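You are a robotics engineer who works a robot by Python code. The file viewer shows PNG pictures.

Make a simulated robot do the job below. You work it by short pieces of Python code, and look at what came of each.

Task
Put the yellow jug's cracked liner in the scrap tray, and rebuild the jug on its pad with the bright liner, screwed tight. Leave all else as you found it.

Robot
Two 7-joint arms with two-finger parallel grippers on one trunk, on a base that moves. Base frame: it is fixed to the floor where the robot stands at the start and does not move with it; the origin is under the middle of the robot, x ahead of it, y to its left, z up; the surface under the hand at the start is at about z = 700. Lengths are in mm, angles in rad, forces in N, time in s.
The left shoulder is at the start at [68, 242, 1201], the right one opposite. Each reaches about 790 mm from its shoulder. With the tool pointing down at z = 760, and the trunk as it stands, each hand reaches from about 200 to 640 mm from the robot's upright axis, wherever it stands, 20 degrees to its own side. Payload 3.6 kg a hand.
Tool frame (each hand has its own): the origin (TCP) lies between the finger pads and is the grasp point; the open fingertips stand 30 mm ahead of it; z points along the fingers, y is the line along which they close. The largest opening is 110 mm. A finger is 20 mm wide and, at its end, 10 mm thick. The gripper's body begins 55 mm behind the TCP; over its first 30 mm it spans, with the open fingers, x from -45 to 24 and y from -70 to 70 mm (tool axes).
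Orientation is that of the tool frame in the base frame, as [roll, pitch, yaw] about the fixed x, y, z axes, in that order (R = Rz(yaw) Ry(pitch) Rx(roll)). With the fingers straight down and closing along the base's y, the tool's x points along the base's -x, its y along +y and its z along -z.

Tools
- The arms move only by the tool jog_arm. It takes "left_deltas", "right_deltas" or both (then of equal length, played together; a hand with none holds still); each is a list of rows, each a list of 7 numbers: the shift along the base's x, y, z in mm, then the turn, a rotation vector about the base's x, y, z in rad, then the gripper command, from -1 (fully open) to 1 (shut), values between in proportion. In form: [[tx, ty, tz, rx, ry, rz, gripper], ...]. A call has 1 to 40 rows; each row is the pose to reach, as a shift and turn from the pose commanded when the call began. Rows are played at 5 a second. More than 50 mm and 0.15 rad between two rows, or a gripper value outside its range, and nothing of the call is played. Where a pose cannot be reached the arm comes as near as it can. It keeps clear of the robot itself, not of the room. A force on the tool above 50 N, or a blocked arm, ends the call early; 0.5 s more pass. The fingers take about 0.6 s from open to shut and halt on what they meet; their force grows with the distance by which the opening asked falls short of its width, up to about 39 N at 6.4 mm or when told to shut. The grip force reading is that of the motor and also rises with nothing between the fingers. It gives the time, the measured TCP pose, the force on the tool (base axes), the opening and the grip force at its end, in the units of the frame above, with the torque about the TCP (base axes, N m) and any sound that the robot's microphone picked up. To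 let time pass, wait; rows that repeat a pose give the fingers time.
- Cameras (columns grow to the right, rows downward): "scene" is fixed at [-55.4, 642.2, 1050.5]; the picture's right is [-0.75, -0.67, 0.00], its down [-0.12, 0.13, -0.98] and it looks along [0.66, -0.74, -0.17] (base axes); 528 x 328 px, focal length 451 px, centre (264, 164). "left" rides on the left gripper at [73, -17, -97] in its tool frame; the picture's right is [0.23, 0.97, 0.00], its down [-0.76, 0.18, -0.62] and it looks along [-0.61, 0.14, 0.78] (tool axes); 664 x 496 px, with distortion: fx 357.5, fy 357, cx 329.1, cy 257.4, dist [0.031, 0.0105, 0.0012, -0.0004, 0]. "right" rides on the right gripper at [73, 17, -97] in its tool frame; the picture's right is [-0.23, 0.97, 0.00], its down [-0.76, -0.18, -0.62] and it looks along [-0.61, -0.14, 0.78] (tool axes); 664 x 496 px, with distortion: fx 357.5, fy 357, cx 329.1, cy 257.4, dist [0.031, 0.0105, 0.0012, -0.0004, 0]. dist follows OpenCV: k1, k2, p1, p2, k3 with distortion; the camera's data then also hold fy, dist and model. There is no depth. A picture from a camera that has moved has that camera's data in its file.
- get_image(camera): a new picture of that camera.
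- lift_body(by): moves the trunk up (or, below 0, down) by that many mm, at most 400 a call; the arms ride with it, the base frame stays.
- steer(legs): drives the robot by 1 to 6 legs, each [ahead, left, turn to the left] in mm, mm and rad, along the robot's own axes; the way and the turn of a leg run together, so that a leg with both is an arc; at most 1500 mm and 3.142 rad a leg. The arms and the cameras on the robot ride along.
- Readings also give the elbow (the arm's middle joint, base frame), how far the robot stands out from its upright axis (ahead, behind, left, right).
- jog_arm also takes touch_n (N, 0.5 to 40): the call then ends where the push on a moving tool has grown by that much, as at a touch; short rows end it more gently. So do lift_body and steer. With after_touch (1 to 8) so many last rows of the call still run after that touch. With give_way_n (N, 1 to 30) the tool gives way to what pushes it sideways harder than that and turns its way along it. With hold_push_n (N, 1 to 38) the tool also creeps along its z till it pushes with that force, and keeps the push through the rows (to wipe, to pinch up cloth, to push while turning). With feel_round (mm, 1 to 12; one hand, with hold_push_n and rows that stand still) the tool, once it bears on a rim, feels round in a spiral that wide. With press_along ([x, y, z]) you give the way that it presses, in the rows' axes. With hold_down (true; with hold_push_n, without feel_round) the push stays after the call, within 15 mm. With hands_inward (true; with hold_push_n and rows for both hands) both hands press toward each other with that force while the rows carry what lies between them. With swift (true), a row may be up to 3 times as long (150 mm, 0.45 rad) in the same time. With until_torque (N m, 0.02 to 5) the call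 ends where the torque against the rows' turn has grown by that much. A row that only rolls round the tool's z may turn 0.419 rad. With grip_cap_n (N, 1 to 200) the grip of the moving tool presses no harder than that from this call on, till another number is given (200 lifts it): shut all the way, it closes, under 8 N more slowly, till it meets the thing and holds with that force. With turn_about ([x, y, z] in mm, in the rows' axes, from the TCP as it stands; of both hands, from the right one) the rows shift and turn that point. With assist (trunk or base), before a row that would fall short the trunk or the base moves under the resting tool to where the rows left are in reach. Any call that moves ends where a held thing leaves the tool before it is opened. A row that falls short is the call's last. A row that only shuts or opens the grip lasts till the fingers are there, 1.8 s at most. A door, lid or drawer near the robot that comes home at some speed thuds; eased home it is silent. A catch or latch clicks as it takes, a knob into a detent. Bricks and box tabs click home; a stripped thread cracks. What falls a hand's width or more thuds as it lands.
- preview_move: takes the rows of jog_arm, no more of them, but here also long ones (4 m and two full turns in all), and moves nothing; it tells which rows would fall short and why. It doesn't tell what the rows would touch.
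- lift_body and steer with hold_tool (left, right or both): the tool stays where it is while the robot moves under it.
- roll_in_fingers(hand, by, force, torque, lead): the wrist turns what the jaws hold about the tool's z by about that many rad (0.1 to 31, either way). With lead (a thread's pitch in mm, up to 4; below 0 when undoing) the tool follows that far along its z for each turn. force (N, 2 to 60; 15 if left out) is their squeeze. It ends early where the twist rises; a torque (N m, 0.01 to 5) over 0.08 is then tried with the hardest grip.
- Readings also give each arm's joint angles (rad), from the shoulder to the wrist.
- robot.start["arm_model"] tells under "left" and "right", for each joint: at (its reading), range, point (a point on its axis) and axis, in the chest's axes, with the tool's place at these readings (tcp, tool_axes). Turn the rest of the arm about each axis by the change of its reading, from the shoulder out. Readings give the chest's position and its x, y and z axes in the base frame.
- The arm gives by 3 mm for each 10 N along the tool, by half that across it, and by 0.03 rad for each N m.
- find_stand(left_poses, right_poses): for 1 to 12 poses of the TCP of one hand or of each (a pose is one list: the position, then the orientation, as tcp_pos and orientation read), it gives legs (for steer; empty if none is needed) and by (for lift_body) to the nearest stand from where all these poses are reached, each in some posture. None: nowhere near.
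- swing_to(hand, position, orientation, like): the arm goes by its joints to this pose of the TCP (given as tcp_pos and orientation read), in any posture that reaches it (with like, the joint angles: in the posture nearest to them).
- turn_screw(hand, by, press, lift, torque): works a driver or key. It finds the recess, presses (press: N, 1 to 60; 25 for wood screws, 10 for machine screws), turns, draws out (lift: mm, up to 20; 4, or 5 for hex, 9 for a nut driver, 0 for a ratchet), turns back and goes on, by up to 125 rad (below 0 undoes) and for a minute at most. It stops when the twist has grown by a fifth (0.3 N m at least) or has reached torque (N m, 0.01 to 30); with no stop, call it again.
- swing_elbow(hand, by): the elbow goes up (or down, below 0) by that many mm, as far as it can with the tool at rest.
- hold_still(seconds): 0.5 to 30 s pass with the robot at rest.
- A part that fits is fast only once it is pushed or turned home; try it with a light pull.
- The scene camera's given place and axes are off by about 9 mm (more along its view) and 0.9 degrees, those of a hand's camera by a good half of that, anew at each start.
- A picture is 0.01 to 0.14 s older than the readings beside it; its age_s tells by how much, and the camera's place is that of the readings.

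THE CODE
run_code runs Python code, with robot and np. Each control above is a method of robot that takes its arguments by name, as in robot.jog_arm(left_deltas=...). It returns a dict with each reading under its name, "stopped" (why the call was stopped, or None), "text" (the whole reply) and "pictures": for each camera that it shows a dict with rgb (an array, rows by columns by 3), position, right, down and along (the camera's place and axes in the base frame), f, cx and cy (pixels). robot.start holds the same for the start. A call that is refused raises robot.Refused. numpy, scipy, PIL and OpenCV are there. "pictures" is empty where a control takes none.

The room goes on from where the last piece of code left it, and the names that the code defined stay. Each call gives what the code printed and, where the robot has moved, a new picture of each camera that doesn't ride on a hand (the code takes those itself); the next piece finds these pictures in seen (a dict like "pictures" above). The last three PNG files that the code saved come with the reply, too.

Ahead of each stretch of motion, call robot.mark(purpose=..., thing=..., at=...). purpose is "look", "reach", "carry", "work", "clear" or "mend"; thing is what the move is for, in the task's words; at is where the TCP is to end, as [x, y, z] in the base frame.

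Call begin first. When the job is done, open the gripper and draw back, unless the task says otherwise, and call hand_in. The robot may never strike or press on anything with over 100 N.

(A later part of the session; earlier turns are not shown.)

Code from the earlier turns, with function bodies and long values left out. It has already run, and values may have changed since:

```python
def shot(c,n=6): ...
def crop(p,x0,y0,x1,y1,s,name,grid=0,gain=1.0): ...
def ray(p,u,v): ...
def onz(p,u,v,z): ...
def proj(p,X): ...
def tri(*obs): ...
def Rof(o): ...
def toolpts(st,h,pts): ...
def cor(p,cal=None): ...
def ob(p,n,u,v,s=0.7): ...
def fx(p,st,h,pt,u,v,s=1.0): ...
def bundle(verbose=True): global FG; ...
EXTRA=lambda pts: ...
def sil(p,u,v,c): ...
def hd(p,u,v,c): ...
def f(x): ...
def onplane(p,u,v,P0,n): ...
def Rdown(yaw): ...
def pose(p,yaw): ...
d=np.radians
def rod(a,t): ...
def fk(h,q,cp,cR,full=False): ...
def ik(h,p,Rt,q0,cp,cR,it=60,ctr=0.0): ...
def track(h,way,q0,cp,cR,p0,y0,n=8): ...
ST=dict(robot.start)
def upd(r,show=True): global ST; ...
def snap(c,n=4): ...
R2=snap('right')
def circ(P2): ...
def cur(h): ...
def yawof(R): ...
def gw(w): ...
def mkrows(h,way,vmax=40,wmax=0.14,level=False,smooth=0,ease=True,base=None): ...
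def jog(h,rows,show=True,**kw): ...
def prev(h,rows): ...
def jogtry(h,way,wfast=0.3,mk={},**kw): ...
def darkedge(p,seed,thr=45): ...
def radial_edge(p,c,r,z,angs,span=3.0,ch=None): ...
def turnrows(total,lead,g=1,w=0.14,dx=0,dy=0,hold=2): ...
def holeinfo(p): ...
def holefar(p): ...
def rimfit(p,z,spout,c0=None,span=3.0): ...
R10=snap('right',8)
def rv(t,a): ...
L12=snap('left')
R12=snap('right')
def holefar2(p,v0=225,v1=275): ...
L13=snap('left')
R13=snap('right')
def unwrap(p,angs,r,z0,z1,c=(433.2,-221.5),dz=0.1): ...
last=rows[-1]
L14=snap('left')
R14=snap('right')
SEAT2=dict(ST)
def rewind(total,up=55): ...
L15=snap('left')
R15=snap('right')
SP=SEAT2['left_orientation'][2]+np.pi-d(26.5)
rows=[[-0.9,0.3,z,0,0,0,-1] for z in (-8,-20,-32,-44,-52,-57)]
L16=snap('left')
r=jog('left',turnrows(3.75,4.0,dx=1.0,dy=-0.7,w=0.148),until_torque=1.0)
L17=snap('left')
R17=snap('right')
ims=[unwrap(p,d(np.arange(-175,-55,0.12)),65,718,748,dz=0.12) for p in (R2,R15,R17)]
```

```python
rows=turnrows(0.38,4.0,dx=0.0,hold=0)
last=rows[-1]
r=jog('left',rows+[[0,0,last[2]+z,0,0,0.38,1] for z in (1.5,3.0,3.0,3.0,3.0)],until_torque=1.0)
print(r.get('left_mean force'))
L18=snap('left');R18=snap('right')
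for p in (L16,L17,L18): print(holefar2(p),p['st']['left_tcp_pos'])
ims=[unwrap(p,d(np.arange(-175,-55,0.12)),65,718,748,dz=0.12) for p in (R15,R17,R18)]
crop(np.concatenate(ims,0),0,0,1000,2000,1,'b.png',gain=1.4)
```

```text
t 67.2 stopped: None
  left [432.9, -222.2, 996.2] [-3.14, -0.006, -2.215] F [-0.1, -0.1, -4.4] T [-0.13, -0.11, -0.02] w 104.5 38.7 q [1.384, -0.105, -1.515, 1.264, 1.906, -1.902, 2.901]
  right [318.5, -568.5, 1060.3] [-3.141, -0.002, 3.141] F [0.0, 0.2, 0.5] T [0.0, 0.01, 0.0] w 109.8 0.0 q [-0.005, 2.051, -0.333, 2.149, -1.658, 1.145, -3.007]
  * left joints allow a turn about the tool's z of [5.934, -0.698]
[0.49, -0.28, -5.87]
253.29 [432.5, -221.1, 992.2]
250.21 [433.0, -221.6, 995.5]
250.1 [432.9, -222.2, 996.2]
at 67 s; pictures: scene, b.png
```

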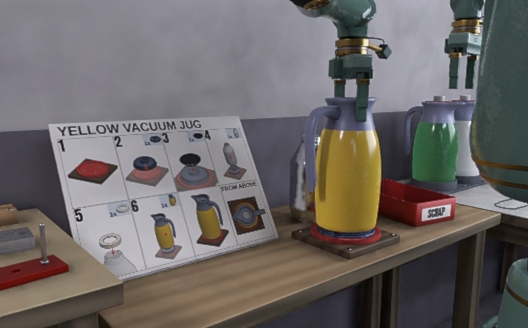

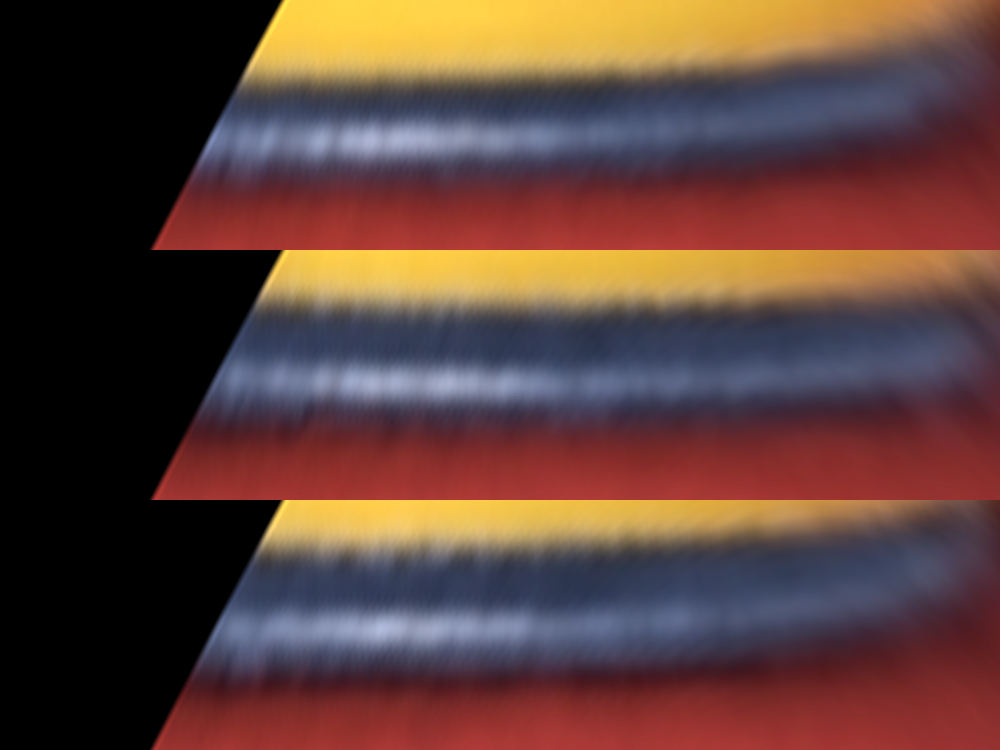

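```python
r=jog('left',[[0,0,-1.4,0,0,0,1],[0,0,-2.6,0,0,0,1],[0,0,-2.6,0,0,0,-1]])
SEAT3=dict(ST)
robot.mark(purpose='reach',thing='yellow jug',at=[433.2,-221.4,995])
r=jog('left',rewind(-5.72))
L19=snap('left');R19=snap('right')
crop(L19,0,0,664,496,2,'a.png',40)
SP=SP+3.75+0.38
o=rimfit(L19,997.5+9.8,SP)
ims=[unwrap(p,d(np.arange(-175,-55,0.12)),65,718,748,dz=0.12) for p in (R17,R18,R19)]
crop(np.concatenate(ims,0),0,0,1000,2000,1,'b.png',gain=1.4)
```

```text
t 68.1 stopped: None
  left [433.0, -222.7, 995.0] [-3.142, -0.006, -2.215] F [0.1, -0.2, 0.0] T [-0.03, 0.0, 0.03] w 110.0 0.0 q [1.381, -0.105, -1.517, 1.262, 1.902, -1.899, 2.899]
  right [318.2, -568.5, 1060.1] [-3.141, -0.002, 3.141] F [0.0, 0.5, 0.3] T [-0.03, -0.02, 0.01] w 109.8 0.1 q [-0.005, 2.051, -0.333, 2.147, -1.658, 1.145, -3.007]
  * left joints allow a turn about the tool's z of [5.934, -0.698]
t 73.3 stopped: None
  left [432.5, -222.3, 1050.8] [-3.139, 0.002, -1.649] F [-0.6, -0.1, -0.2] T [-0.03, -0.01, 0.0] w 110.0 0.0 q [1.227, -0.175, -1.127, 1.306, 1.951, -2.463, -2.552]
  right [318.1, -568.4, 1060.3] [-3.141, -0.002, 3.141] F [-0.1, -0.2, -0.4] T [0.02, 0.0, -0.01] w 109.8 0.1 q [0.003, 2.054, -0.337, 2.15, -1.653, 1.147, -3.011]
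  * left joints allow a turn about the tool's z of [0.524, -6.283]
rim [ 432.6 -220.4] 53.4 0.14 20 offset base [0.1 1.9] tool [-1.9  0. ]
at 73 s; pictures: scene, a.png, b.png
```

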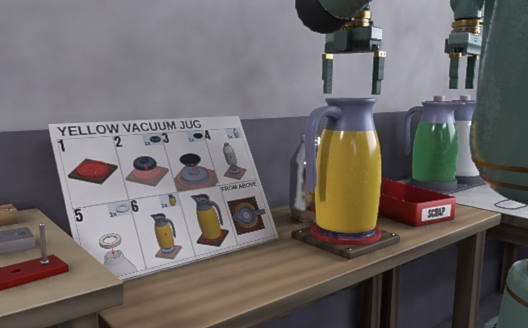

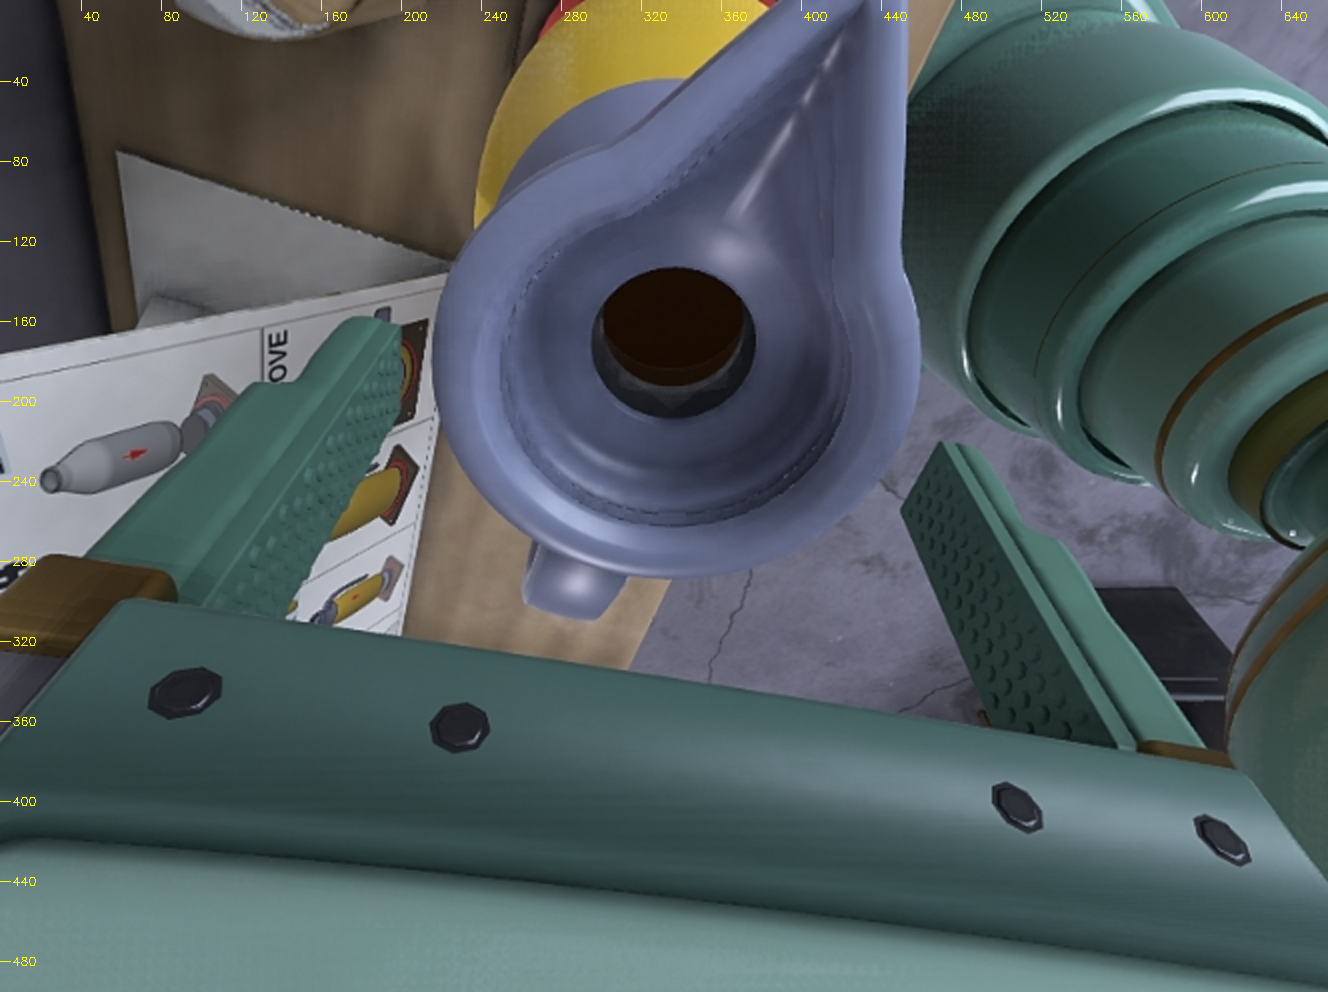

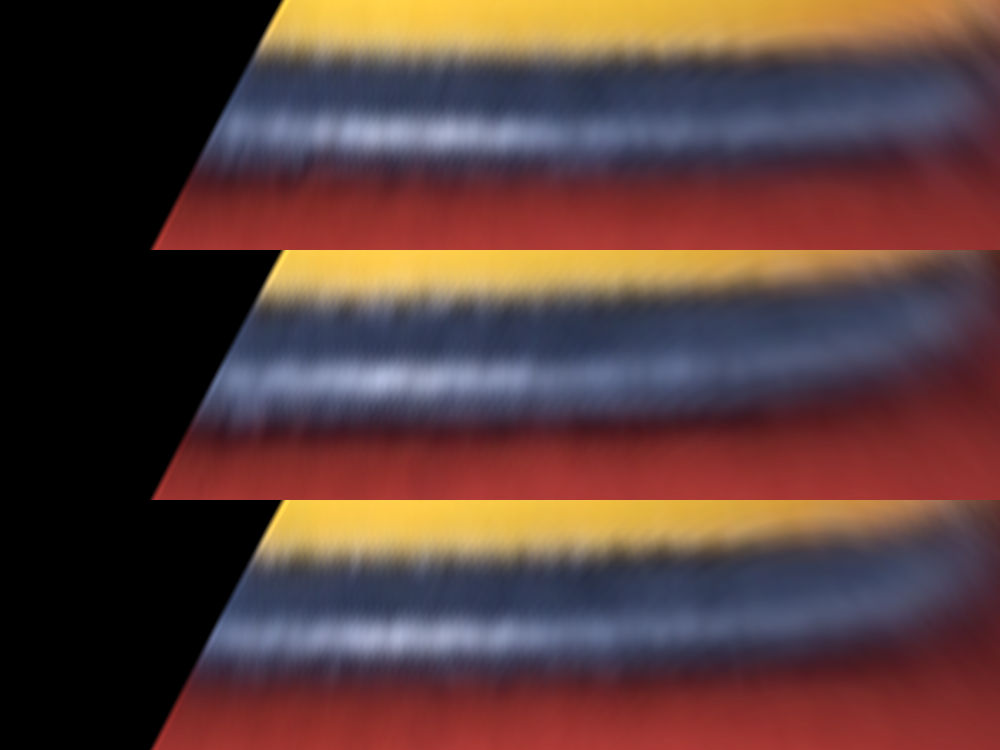

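```python
rows=[[0.1,1.5,z,0,0,0,-1] for z in (-8,-20,-32,-44,-52,-57)]
r=jog('left',rows,touch_n=4)
assert r['stopped'] is None
r=jog('left',[[0,0,0,0,0,0,1]]*2)
L20=snap('left');G4=dict(ST)
robot.mark(purpose='work',thing='yellow jug',at=[433.2,-221.4,998])
r=jog('left',turnrows(2.6,4.0,dx=0.5,dy=-0.4,w=0.148,hold=3),until_torque=1.0);print(r.get('left_mean force'))
L21=snap('left');R21=snap('right');F4=dict(ST)
for p in (L20,L21): print(holefar2(p),p['st']['left_tcp_pos'])
crop(L21,0,0,664,496,2,'a.png',40)
ims=[unwrap(p,d(np.arange(-175,-55,0.12)),65,718,750,dz=0.12) for p in (R17,R19,R21)]
crop(np.concatenate(ims,0),0,0,1000,2000,1,'b.png',gain=1.4)
```

```text
t 76.0 stopped: None
  left [433.8, -220.1, 992.7] [-3.141, 0.002, -1.647] F [0.5, 0.2, -0.2] T [-0.02, -0.01, 0.03] w 110.0 0.0 q [1.091, -0.182, -1.117, 1.26, 1.719, -2.349, -2.71]
  right [318.1, -568.4, 1060.3] [-3.141, -0.002, 3.141] F [0.1, 0.6, 0.0] T [-0.03, 0.0, 0.01] w 109.8 0.1 q [0.003, 2.054, -0.337, 2.15, -1.653, 1.147, -3.011]
  * left joints allow a turn about the tool's z of [0.175, -6.283]
t 76.8 stopped: None
  left [434.1, -222.0, 992.8] [3.141, 0.001, -1.646] F [-1.9, 0.9, 1.7] T [-0.01, 0.02, 0.03] w 103.9 39.4 q [1.093, -0.182, -1.119, 1.26, 1.721, -2.351, -2.707]
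  right [317.8, -568.4, 1060.4] [-3.141, 0.0, 3.141] F [-0.4, -0.1, 0.4] T [-0.01, -0.01, 0.05] w 109.8 0.0 q [0.003, 2.054, -0.337, 2.15, -1.653, 1.147, -3.011]
  * left joints allow a turn about the tool's z of [0.175, -6.283]
t 81.4 stopped: None
  left [433.9, -219.8, 995.9] [-3.134, -0.002, 0.944] F [-1.5, -1.2, 1.5] T [0.01, 0.02, -0.05] w 103.9 39.1 q [1.253, -0.126, -1.335, 1.257, 1.827, -2.108, -0.171]
  right [317.8, -568.6, 1060.3] [-3.141, 0.0, 3.141] F [0.9, 0.0, -0.5] T [-0.03, 0.04, 0.03] w 109.8 0.0 q [0.0, 2.053, -0.335, 2.149, -1.655, 1.147, -3.009]
  * left joints allow a turn about the tool's z of [2.793, -3.84]
[-1.58, -1.31, 2.06]
250.3 [434.1, -222.0, 992.8]
249.28 [433.9, -219.8, 995.9]
at 81 s; pictures: scene, a.png, b.png
```

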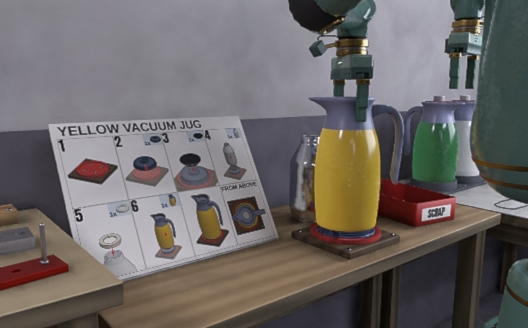

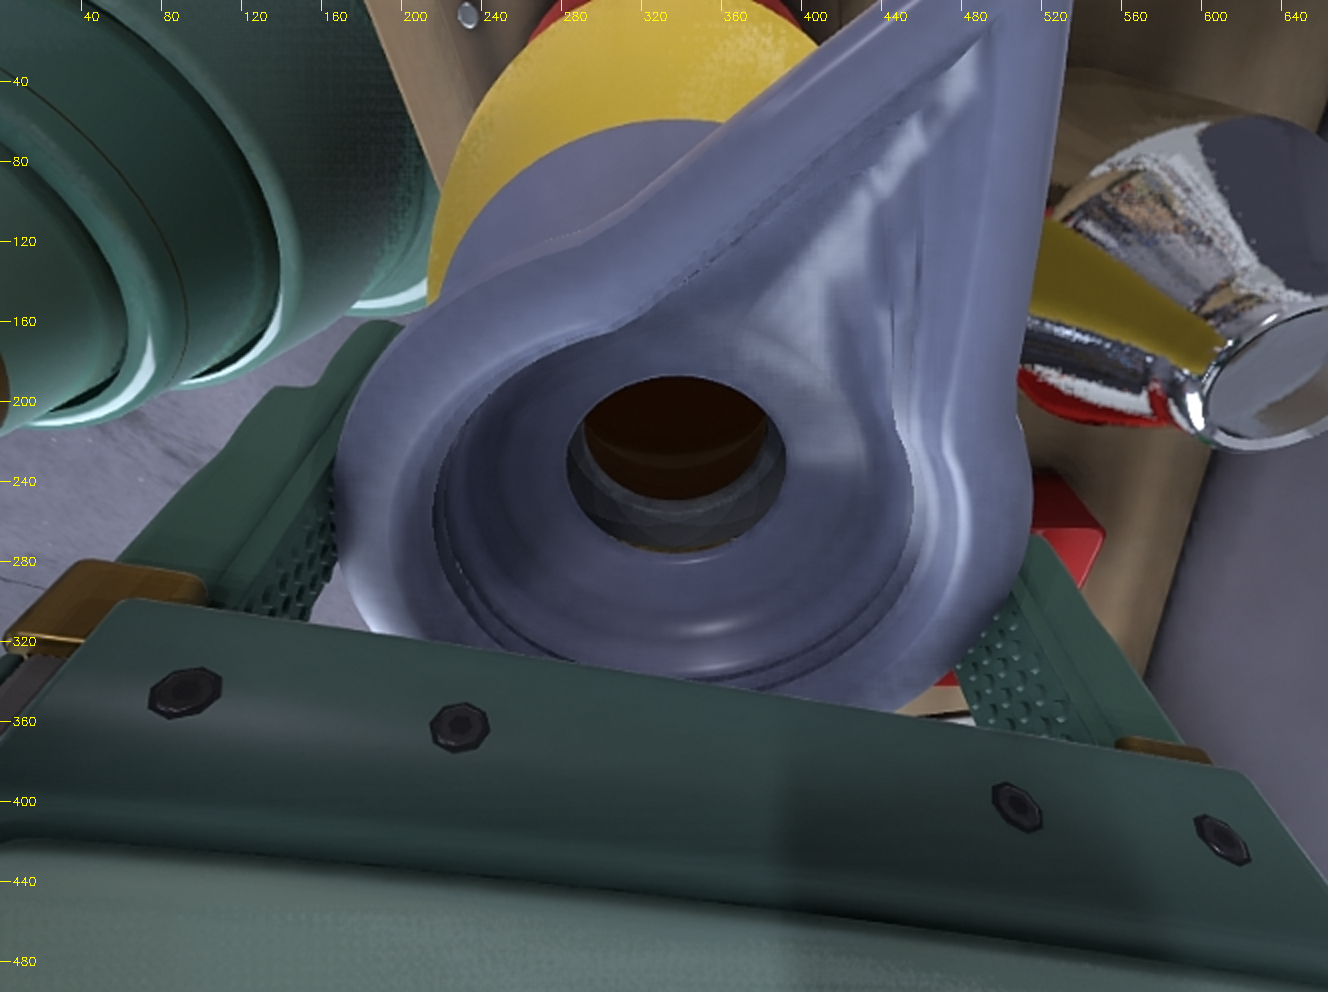

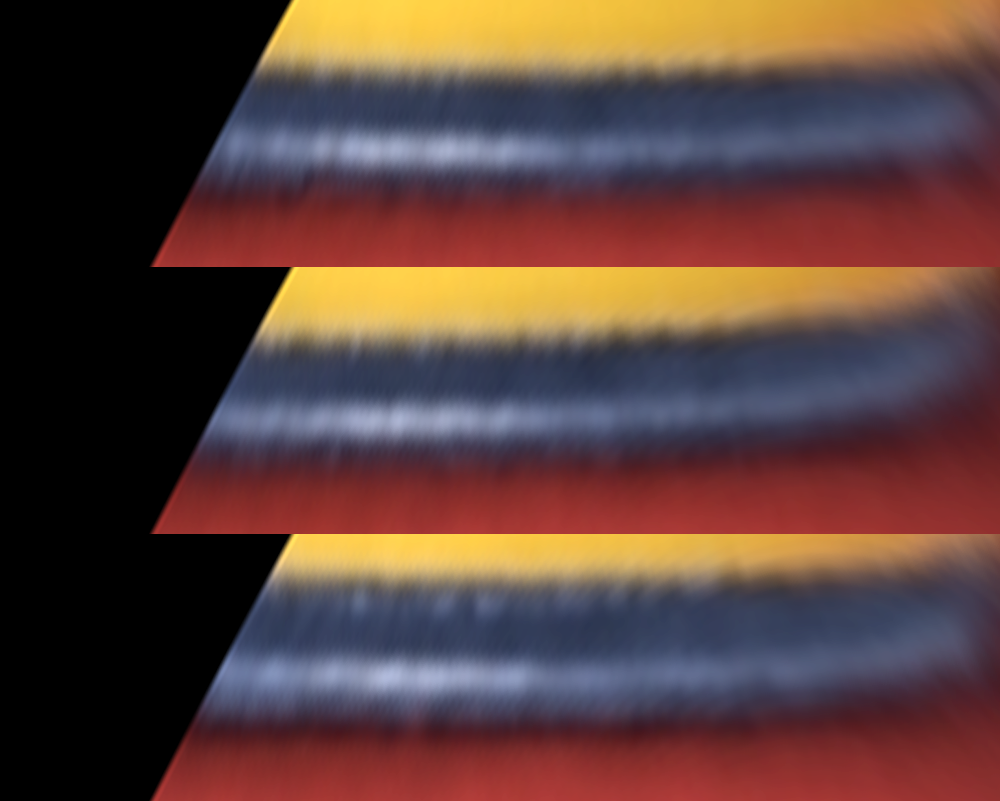

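```python
r=jog('left',turnrows(2.8,5.3,dx=-0.7,dy=-0.8,w=0.148,hold=3),until_torque=1.0);print(r.get('left_mean force'))
L22=snap('left');R22=snap('right');F5=dict(ST)
for p in (L20,L21,L22): print(holefar2(p),p['st']['left_tcp_pos'])
crop(L22,0,0,664,496,2,'a.png',40)
ims=[unwrap(p,d(np.arange(-175,-55,0.12)),65,718,750,dz=0.12) for p in (R19,R21,R22)]
crop(np.concatenate(ims,0),0,0,1000,2000,1,'b.png',gain=1.4)
```

```text
t 86.5 stopped: None
  left [433.7, -221.2, 995.3] [-3.138, -0.005, -2.534] F [0.0, -1.0, -1.6] T [0.01, 0.0, 0.0] w 103.9 38.4 q [1.464, -0.101, -1.614, 1.271, 1.962, -1.796, 2.553]
  right [318.2, -568.5, 1060.2] [-3.141, -0.002, 3.141] F [0.1, 0.4, 0.0] T [0.04, 0.0, -0.02] w 109.8 0.0 q [0.002, 2.054, -0.335, 2.149, -1.655, 1.147, -3.009]
  * left joints allow a turn about the tool's z of [5.76, -1.047]
[0.4, 0.08, -2.12]
250.3 [434.1, -222.0, 992.8]
249.28 [433.9, -219.8, 995.9]
246.49 [433.7, -221.2, 995.3]
at 87 s; pictures: scene, a.png, b.png
```

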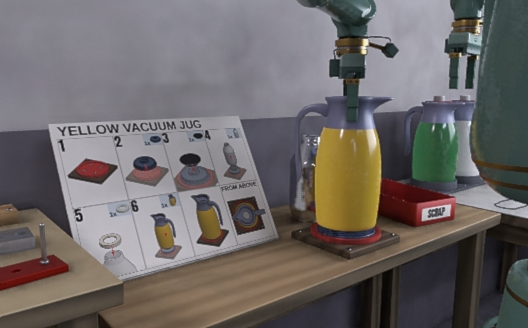

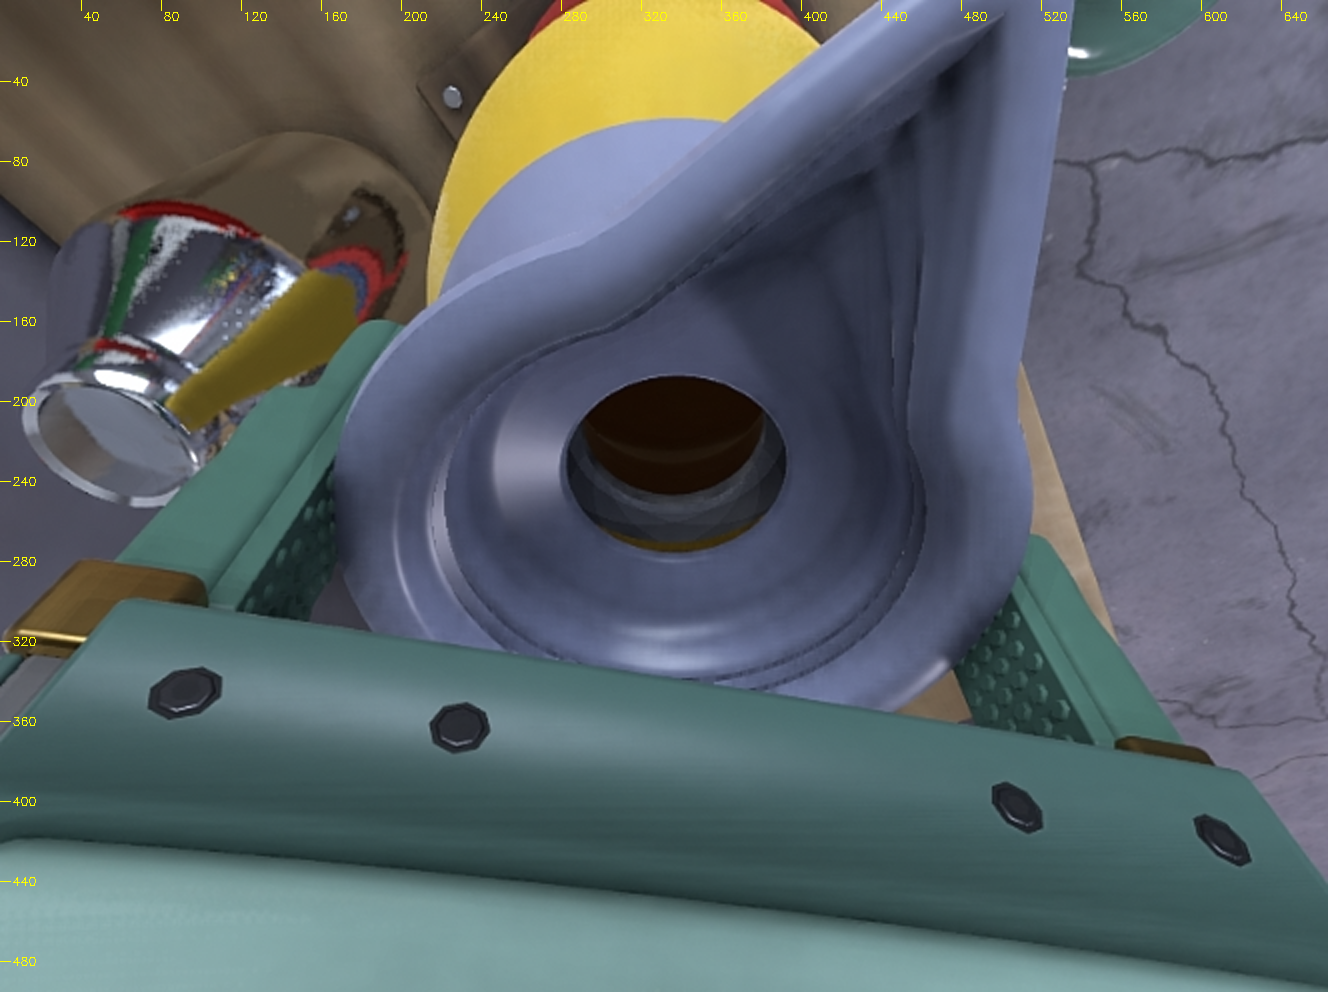

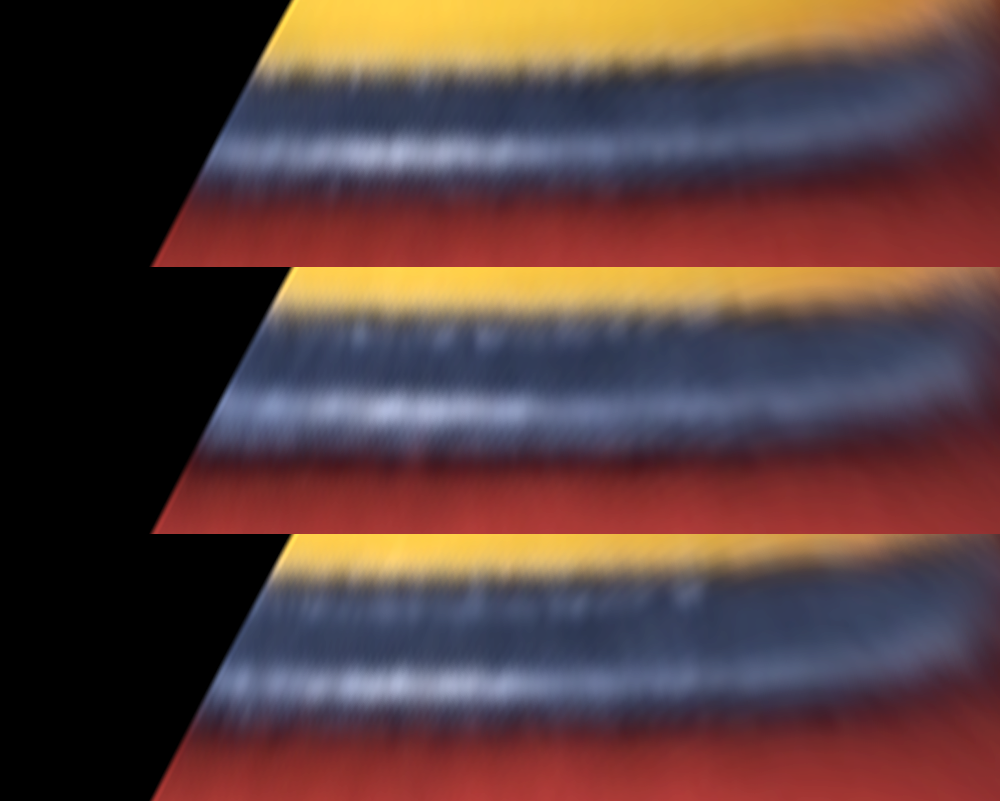

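```python
robot.mark(purpose='carry',thing='yellow jug shell',at=[465,30,965])
r=jog('left',[[0,0,z,0,0,0,1] for z in (1.5,3.0,4.0,4.0,4.0,4.0)])
print(r.get('left_mean force'))
L23=snap('left');R23=snap('right');S23=snap('scene')
for p in (L22,L23): print(holefar2(p),p['st']['left_tcp_pos'])
crop(L23,0,0,664,496,2,'a.png',40)
ims=[unwrap(p,d(np.arange(-175,-55,0.12)),65,718,754,dz=0.12) for p in (R19,R22,R23)]
crop(np.concatenate(ims,0),0,0,1000,2000,1,'b.png',gain=1.4)
```

```text
t 87.8 stopped: None
  left [431.3, -220.8, 1000.4] [-3.138, -0.003, -2.534] F [-0.4, 0.3, -2.3] T [0.0, 0.04, 0.03] w 103.9 38.6 q [1.473, -0.099, -1.613, 1.278, 1.972, -1.801, 2.56]
  right [318.2, -568.5, 1060.2] [-3.141, -0.002, 3.141] F [-0.3, -0.5, -0.7] T [0.03, -0.02, -0.01] w 109.8 0.1 q [0.002, 2.054, -0.335, 2.149, -1.655, 1.147, -3.009]
  * left joints allow a turn about the tool's z of [5.76, -1.047]
[-0.11, -0.08, -1.99]
246.49 [433.7, -221.2, 995.3]
242.78 [431.3, -220.8, 1000.4]
at 88 s; pictures: scene, a.png, b.png
```

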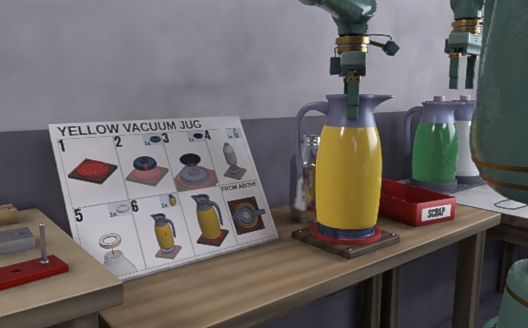

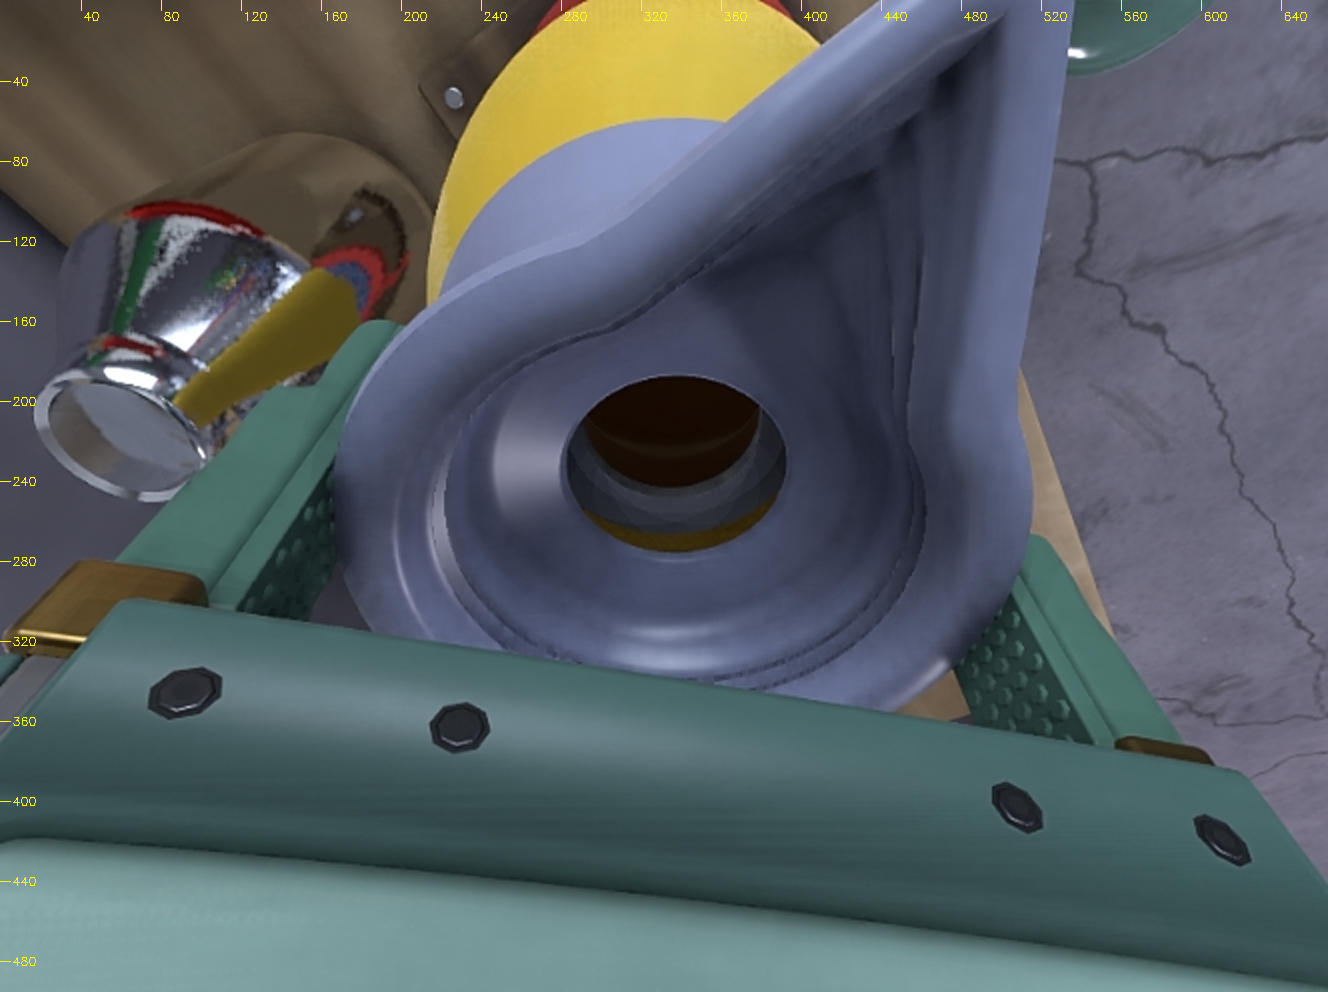

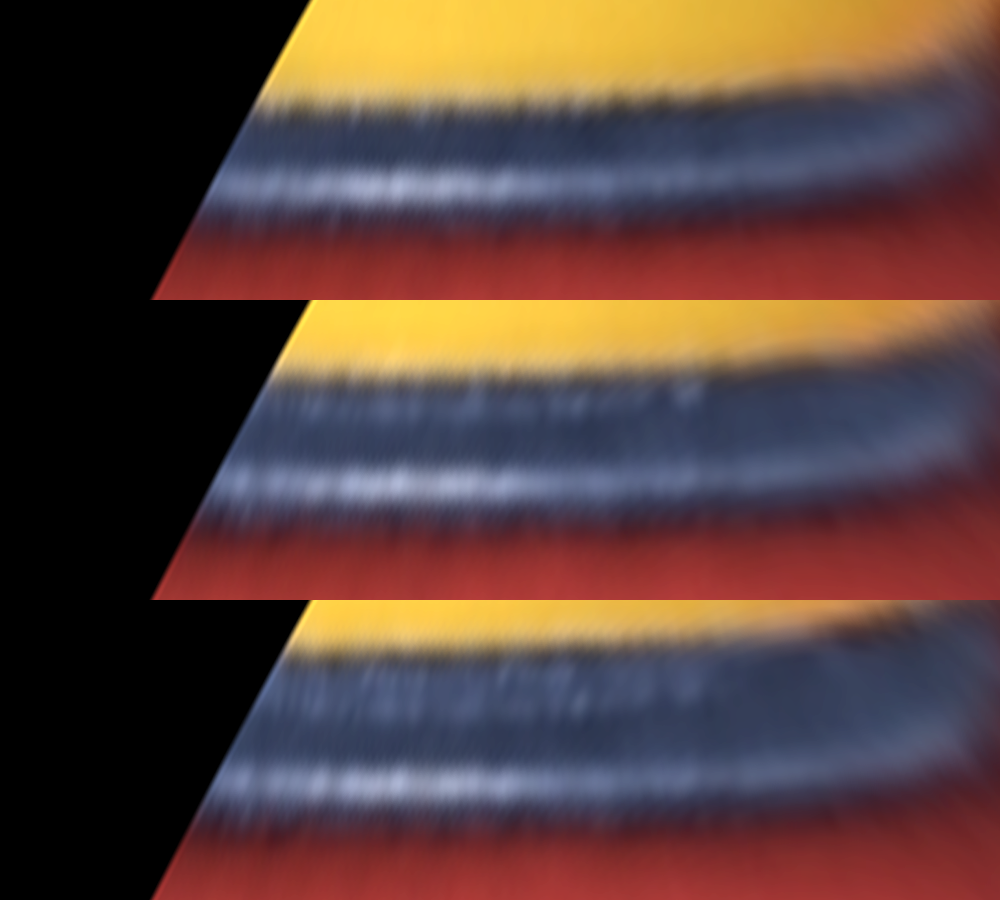

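```python
FREE=dict(ST)
zs=[5,14,28,46,66,88,110,132,154,176,197,215,228,236]
rows=[[0.6*z/236,-0.4*z/236,float(z),0,0,-0.3*z/236,1] for z in zs]
prev('left',rows)
prev('left',rows+[[15,110,236,0,0,-0.3,1],[29,221,236,0,0,-0.3,1],[29,221,-45,0,0,-0.3,1]])
t=robot.preview_move(left_deltas=rows)['text']
if 'every row' in t:
    r=jog('left',rows)
    L24=snap('left');R24=snap('right',6);S24=snap('scene',8)
    crop(S24,280,0,420,260,5,'a.png',10);crop(R24,420,0,664,330,4,'b.png',20);crop(L24,0,0,664,496,2,'c.png',40)
```

```text
14 rows; every row is in reach
17 rows; every row is in reach
t 91.0 stopped: None
  left [434.2, -222.2, 1235.1] [-3.137, -0.003, -2.835] F [-0.9, -0.7, -1.9] T [-0.01, -0.02, -0.01] w 103.9 38.6 q [1.937, -0.134, -1.428, 1.162, 2.578, -2.211, 2.431]
  right [318.1, -568.3, 1060.3] [-3.141, -0.002, 3.141] F [-0.3, -0.3, -0.3] T [0.03, 0.03, 0.02] w 109.8 0.0 q [0.007, 2.056, -0.337, 2.15, -1.651, 1.148, -3.012]
  * left joints allow a turn about the tool's z of [5.934, -0.873]
at 91 s; pictures: scene, a.png, b.png, c.png
```

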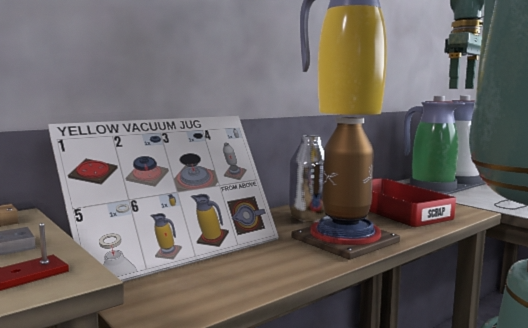

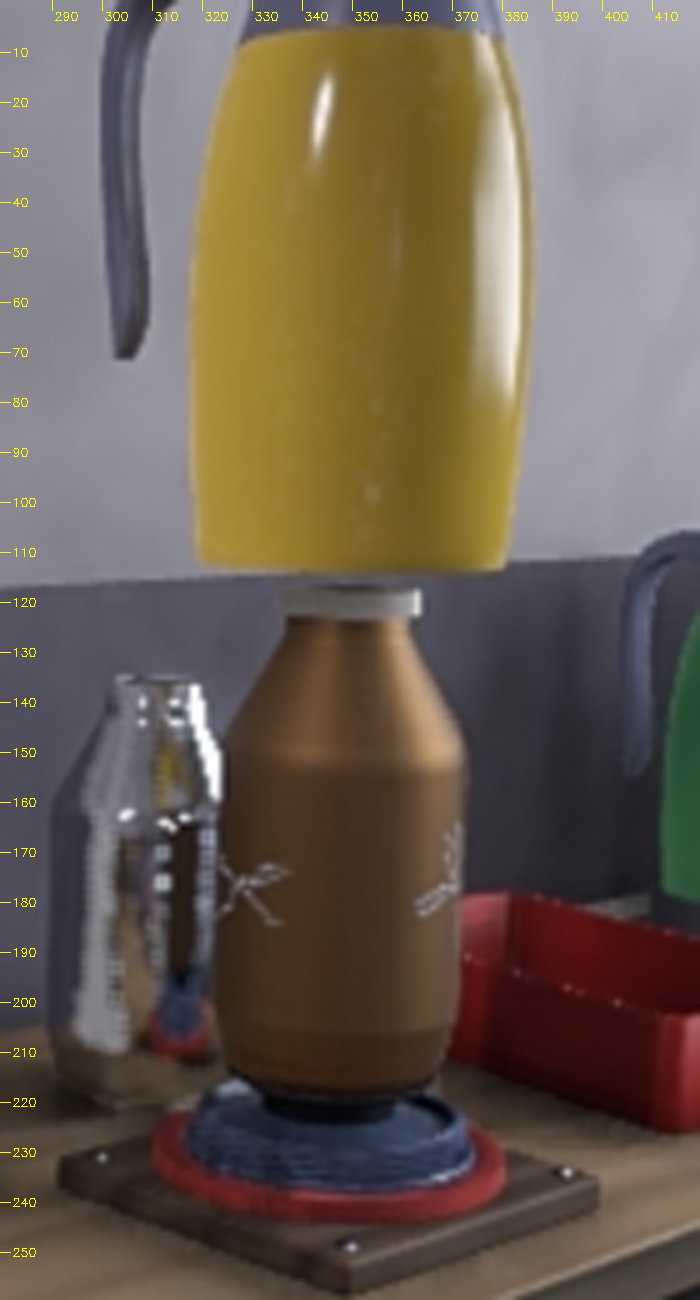

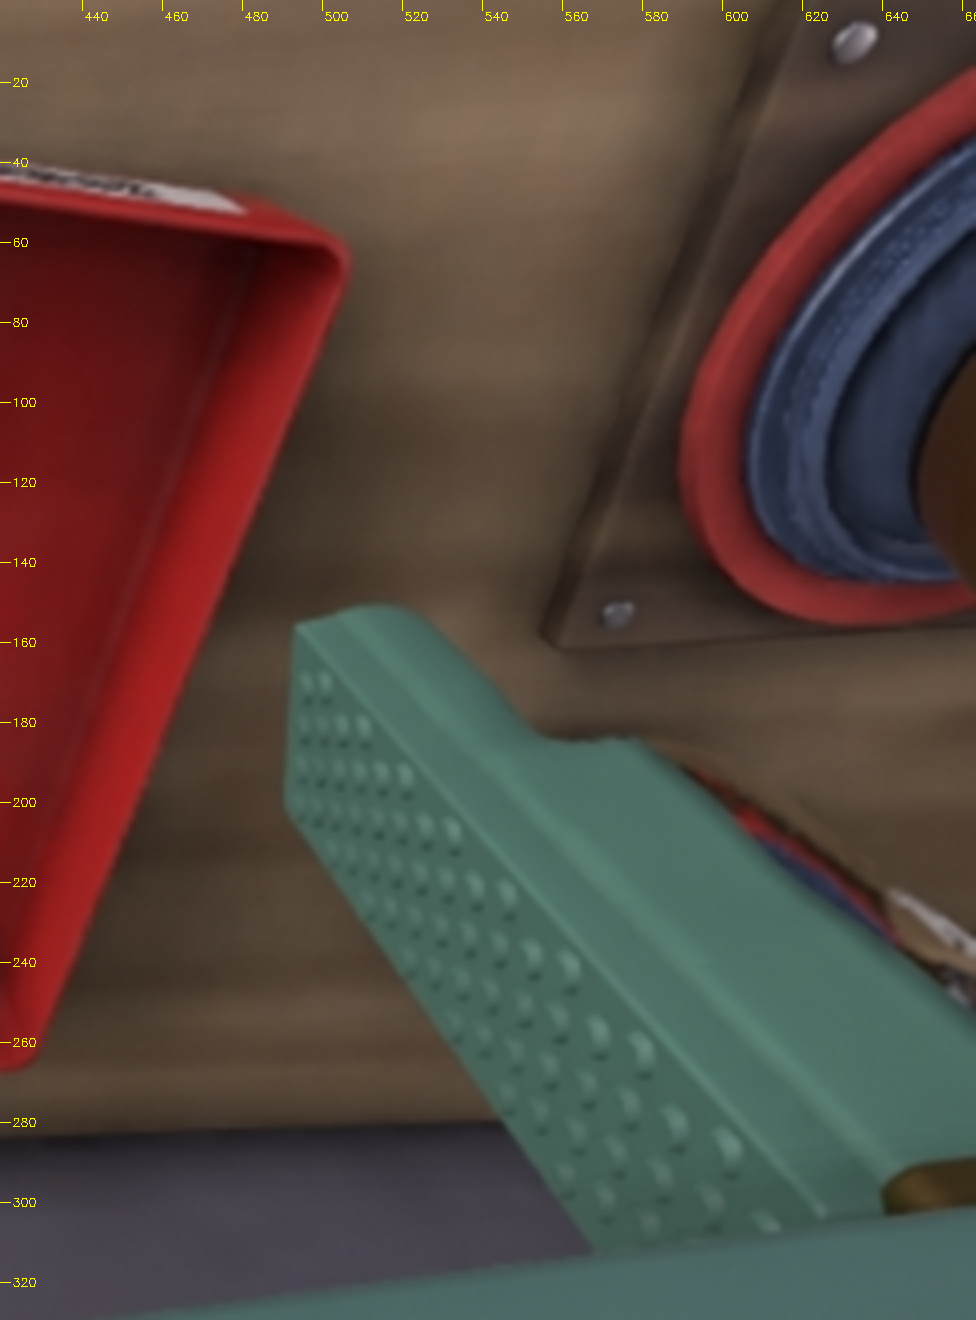

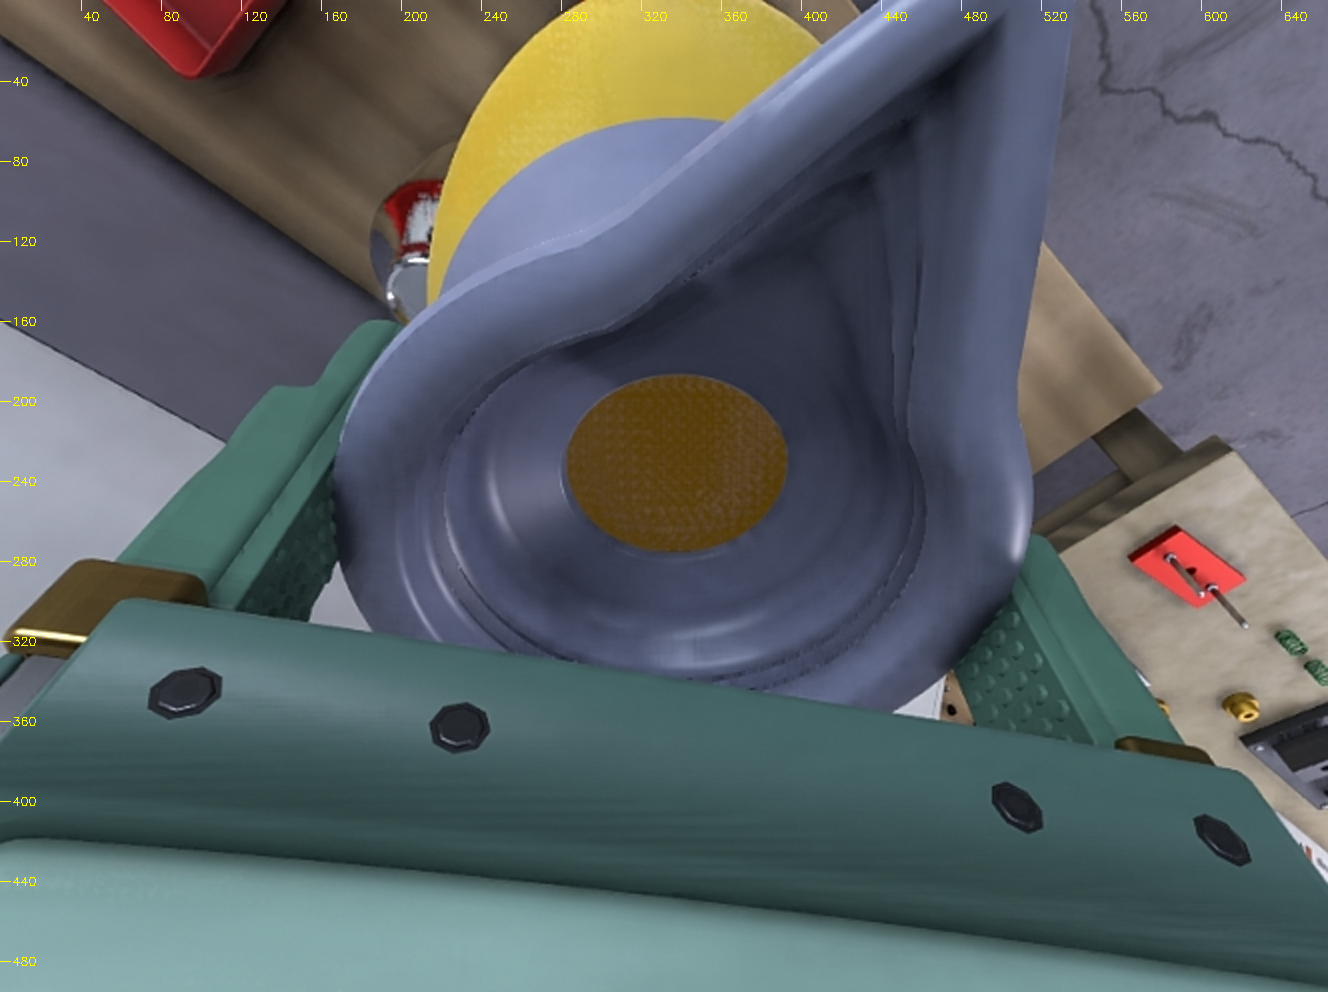

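```python
Sc=cor(S24);JA=np.array([433.2,-221.4])
for uv in [(318.7,111),(380.5,111),(335.8,117.7),(363.6,117.7),(335.8,122.6),(363.6,122.6),(337.2,125),(361.5,125),(337,128),(361.7,128),(324.5,149),(372.5,149),(323.5,206),(371,206),(325,213),(369,213),(332.5,222),(358.3,222)]: print(uv,sil(Sc,*uv,JA))
TOP=dict(ST)
PK=np.array([461.,0])
robot.mark(purpose='carry',thing='yellow jug shell',at=[461,0,957])
rows=mkrows('left',[([447,-105,1238],0,None),([459,-20,1180],0,None),([*PK,1080],0,None),([*PK,974],0,None)],vmax=36,smooth=1.2)
prev('left',rows)
r=jog('left',rows)
assert r['stopped'] is None
r=jog('left',[[0,0,-z,0,0,0,1] for z in np.arange(3,28,2.5)],touch_n=2.5)
L25=snap('left');S25=snap('scene',8)
crop(S25,180,70,420,290,5,'a.png',10)
```

```text
(318.7, 111) (-63.4, 981.8)
(380.5, 111) (63.7, 983.8)
(335.8, 117.7) (-27.2, 968.1)
(363.6, 117.7) (30.2, 969.2)
(335.8, 122.6) (-26.8, 957.7)
(363.6, 122.6) (30.6, 959.0)
(337.2, 125) (-23.7, 952.7)
(361.5, 125) (26.6, 953.8)
(337, 128) (-23.9, 946.4)
(361.7, 128) (27.2, 947.5)
(324.5, 149) (-48.9, 900.9)
(372.5, 149) (51.3, 904.1)
(323.5, 206) (-47.5, 774.9)
(371, 206) (53.8, 780.7)
(325, 213) (-43.8, 759.1)
(369, 213) (50.4, 764.9)
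(332.5, 222) (-26.8, 739.3)
(358.3, 222) (28.6, 742.8)
14 rows; every row is in reach
t 94.2 stopped: None
  left [459.8, 0.5, 976.3] [-3.137, -0.003, -2.835] F [0.5, 0.0, -2.0] T [0.02, -0.01, -0.02] w 103.9 38.5 q [1.22, 0.525, -1.337, 1.703, 1.859, -1.984, 2.087]
  right [318.2, -568.3, 1060.4] [-3.141, -0.002, 3.141] F [0.5, 0.2, -0.1] T [-0.01, 0.02, -0.03] w 109.8 0.0 q [0.002, 2.054, -0.335, 2.149, -1.655, 1.147, -3.009]
  * left joints allow a turn about the tool's z of [5.411, -0.873]
t 96.5 stopped: stopped in row 9 (left hand): the force on the tool changed by as much as was asked; the commanded pose now lies on the row's line, as far along as the tool got
  left [460.1, -0.7, 957.0] [-3.137, -0.002, -2.835] F [-0.8, 0.3, -2.0] T [0.01, 0.0, -0.02] w 103.9 38.8 q [1.185, 0.518, -1.337, 1.677, 1.806, -1.95, 2.051]
  right [318.0, -568.3, 1060.3] [-3.141, -0.002, 3.141] F [-1.4, 0.3, 0.8] T [-0.02, 0.03, 0.0] w 109.8 0.1 q [0.002, 2.054, -0.335, 2.149, -1.655, 1.147, -3.009]
  * left joints allow a turn about the tool's z of [5.236, -1.047]
  * stopped in row 9 (left hand) the force on the tool changed by as much as was asked; the commanded pose now lies on the row's line, as far along as the tool got
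at 96 s; pictures: scene, a.png
```

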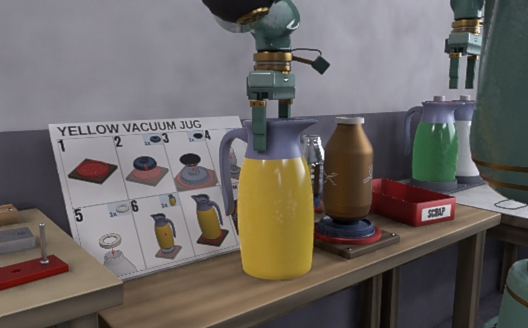

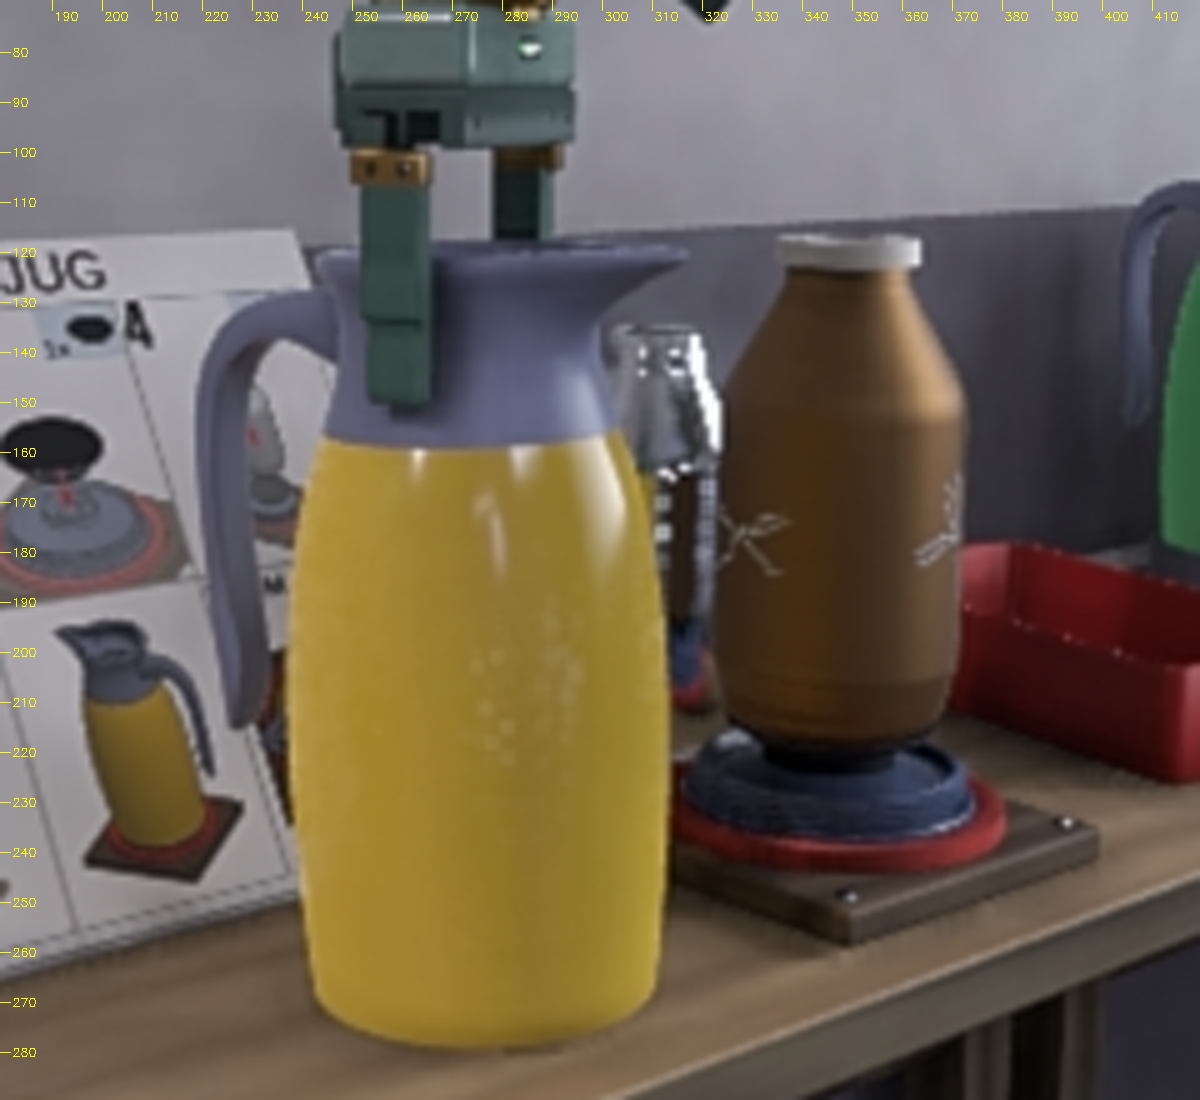

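```python
r=jog('left',[[0,0,-1.2,0,0,0,1]]*3);print(r['left_mean force'])
```

```text
t 97.1 stopped: None
  left [459.7, -0.3, 956.9] [-3.135, -0.002, -2.835] F [-1.1, -0.4, 1.1] T [-0.04, -0.06, -0.03] w 103.9 38.4 q [1.183, 0.52, -1.337, 1.681, 1.803, -1.948, 2.049]
  right [318.1, -568.4, 1060.3] [-3.141, 0.0, 3.141] F [-0.3, 0.2, 0.0] T [-0.01, -0.04, 0.0] w 109.8 0.0 q [0.002, 2.054, -0.335, 2.149, -1.655, 1.147, -3.009]
  * left joints allow a turn about the tool's z of [5.236, -1.047]
[-0.08, -0.19, 0.75]
at 97 s; pictures: scene
```

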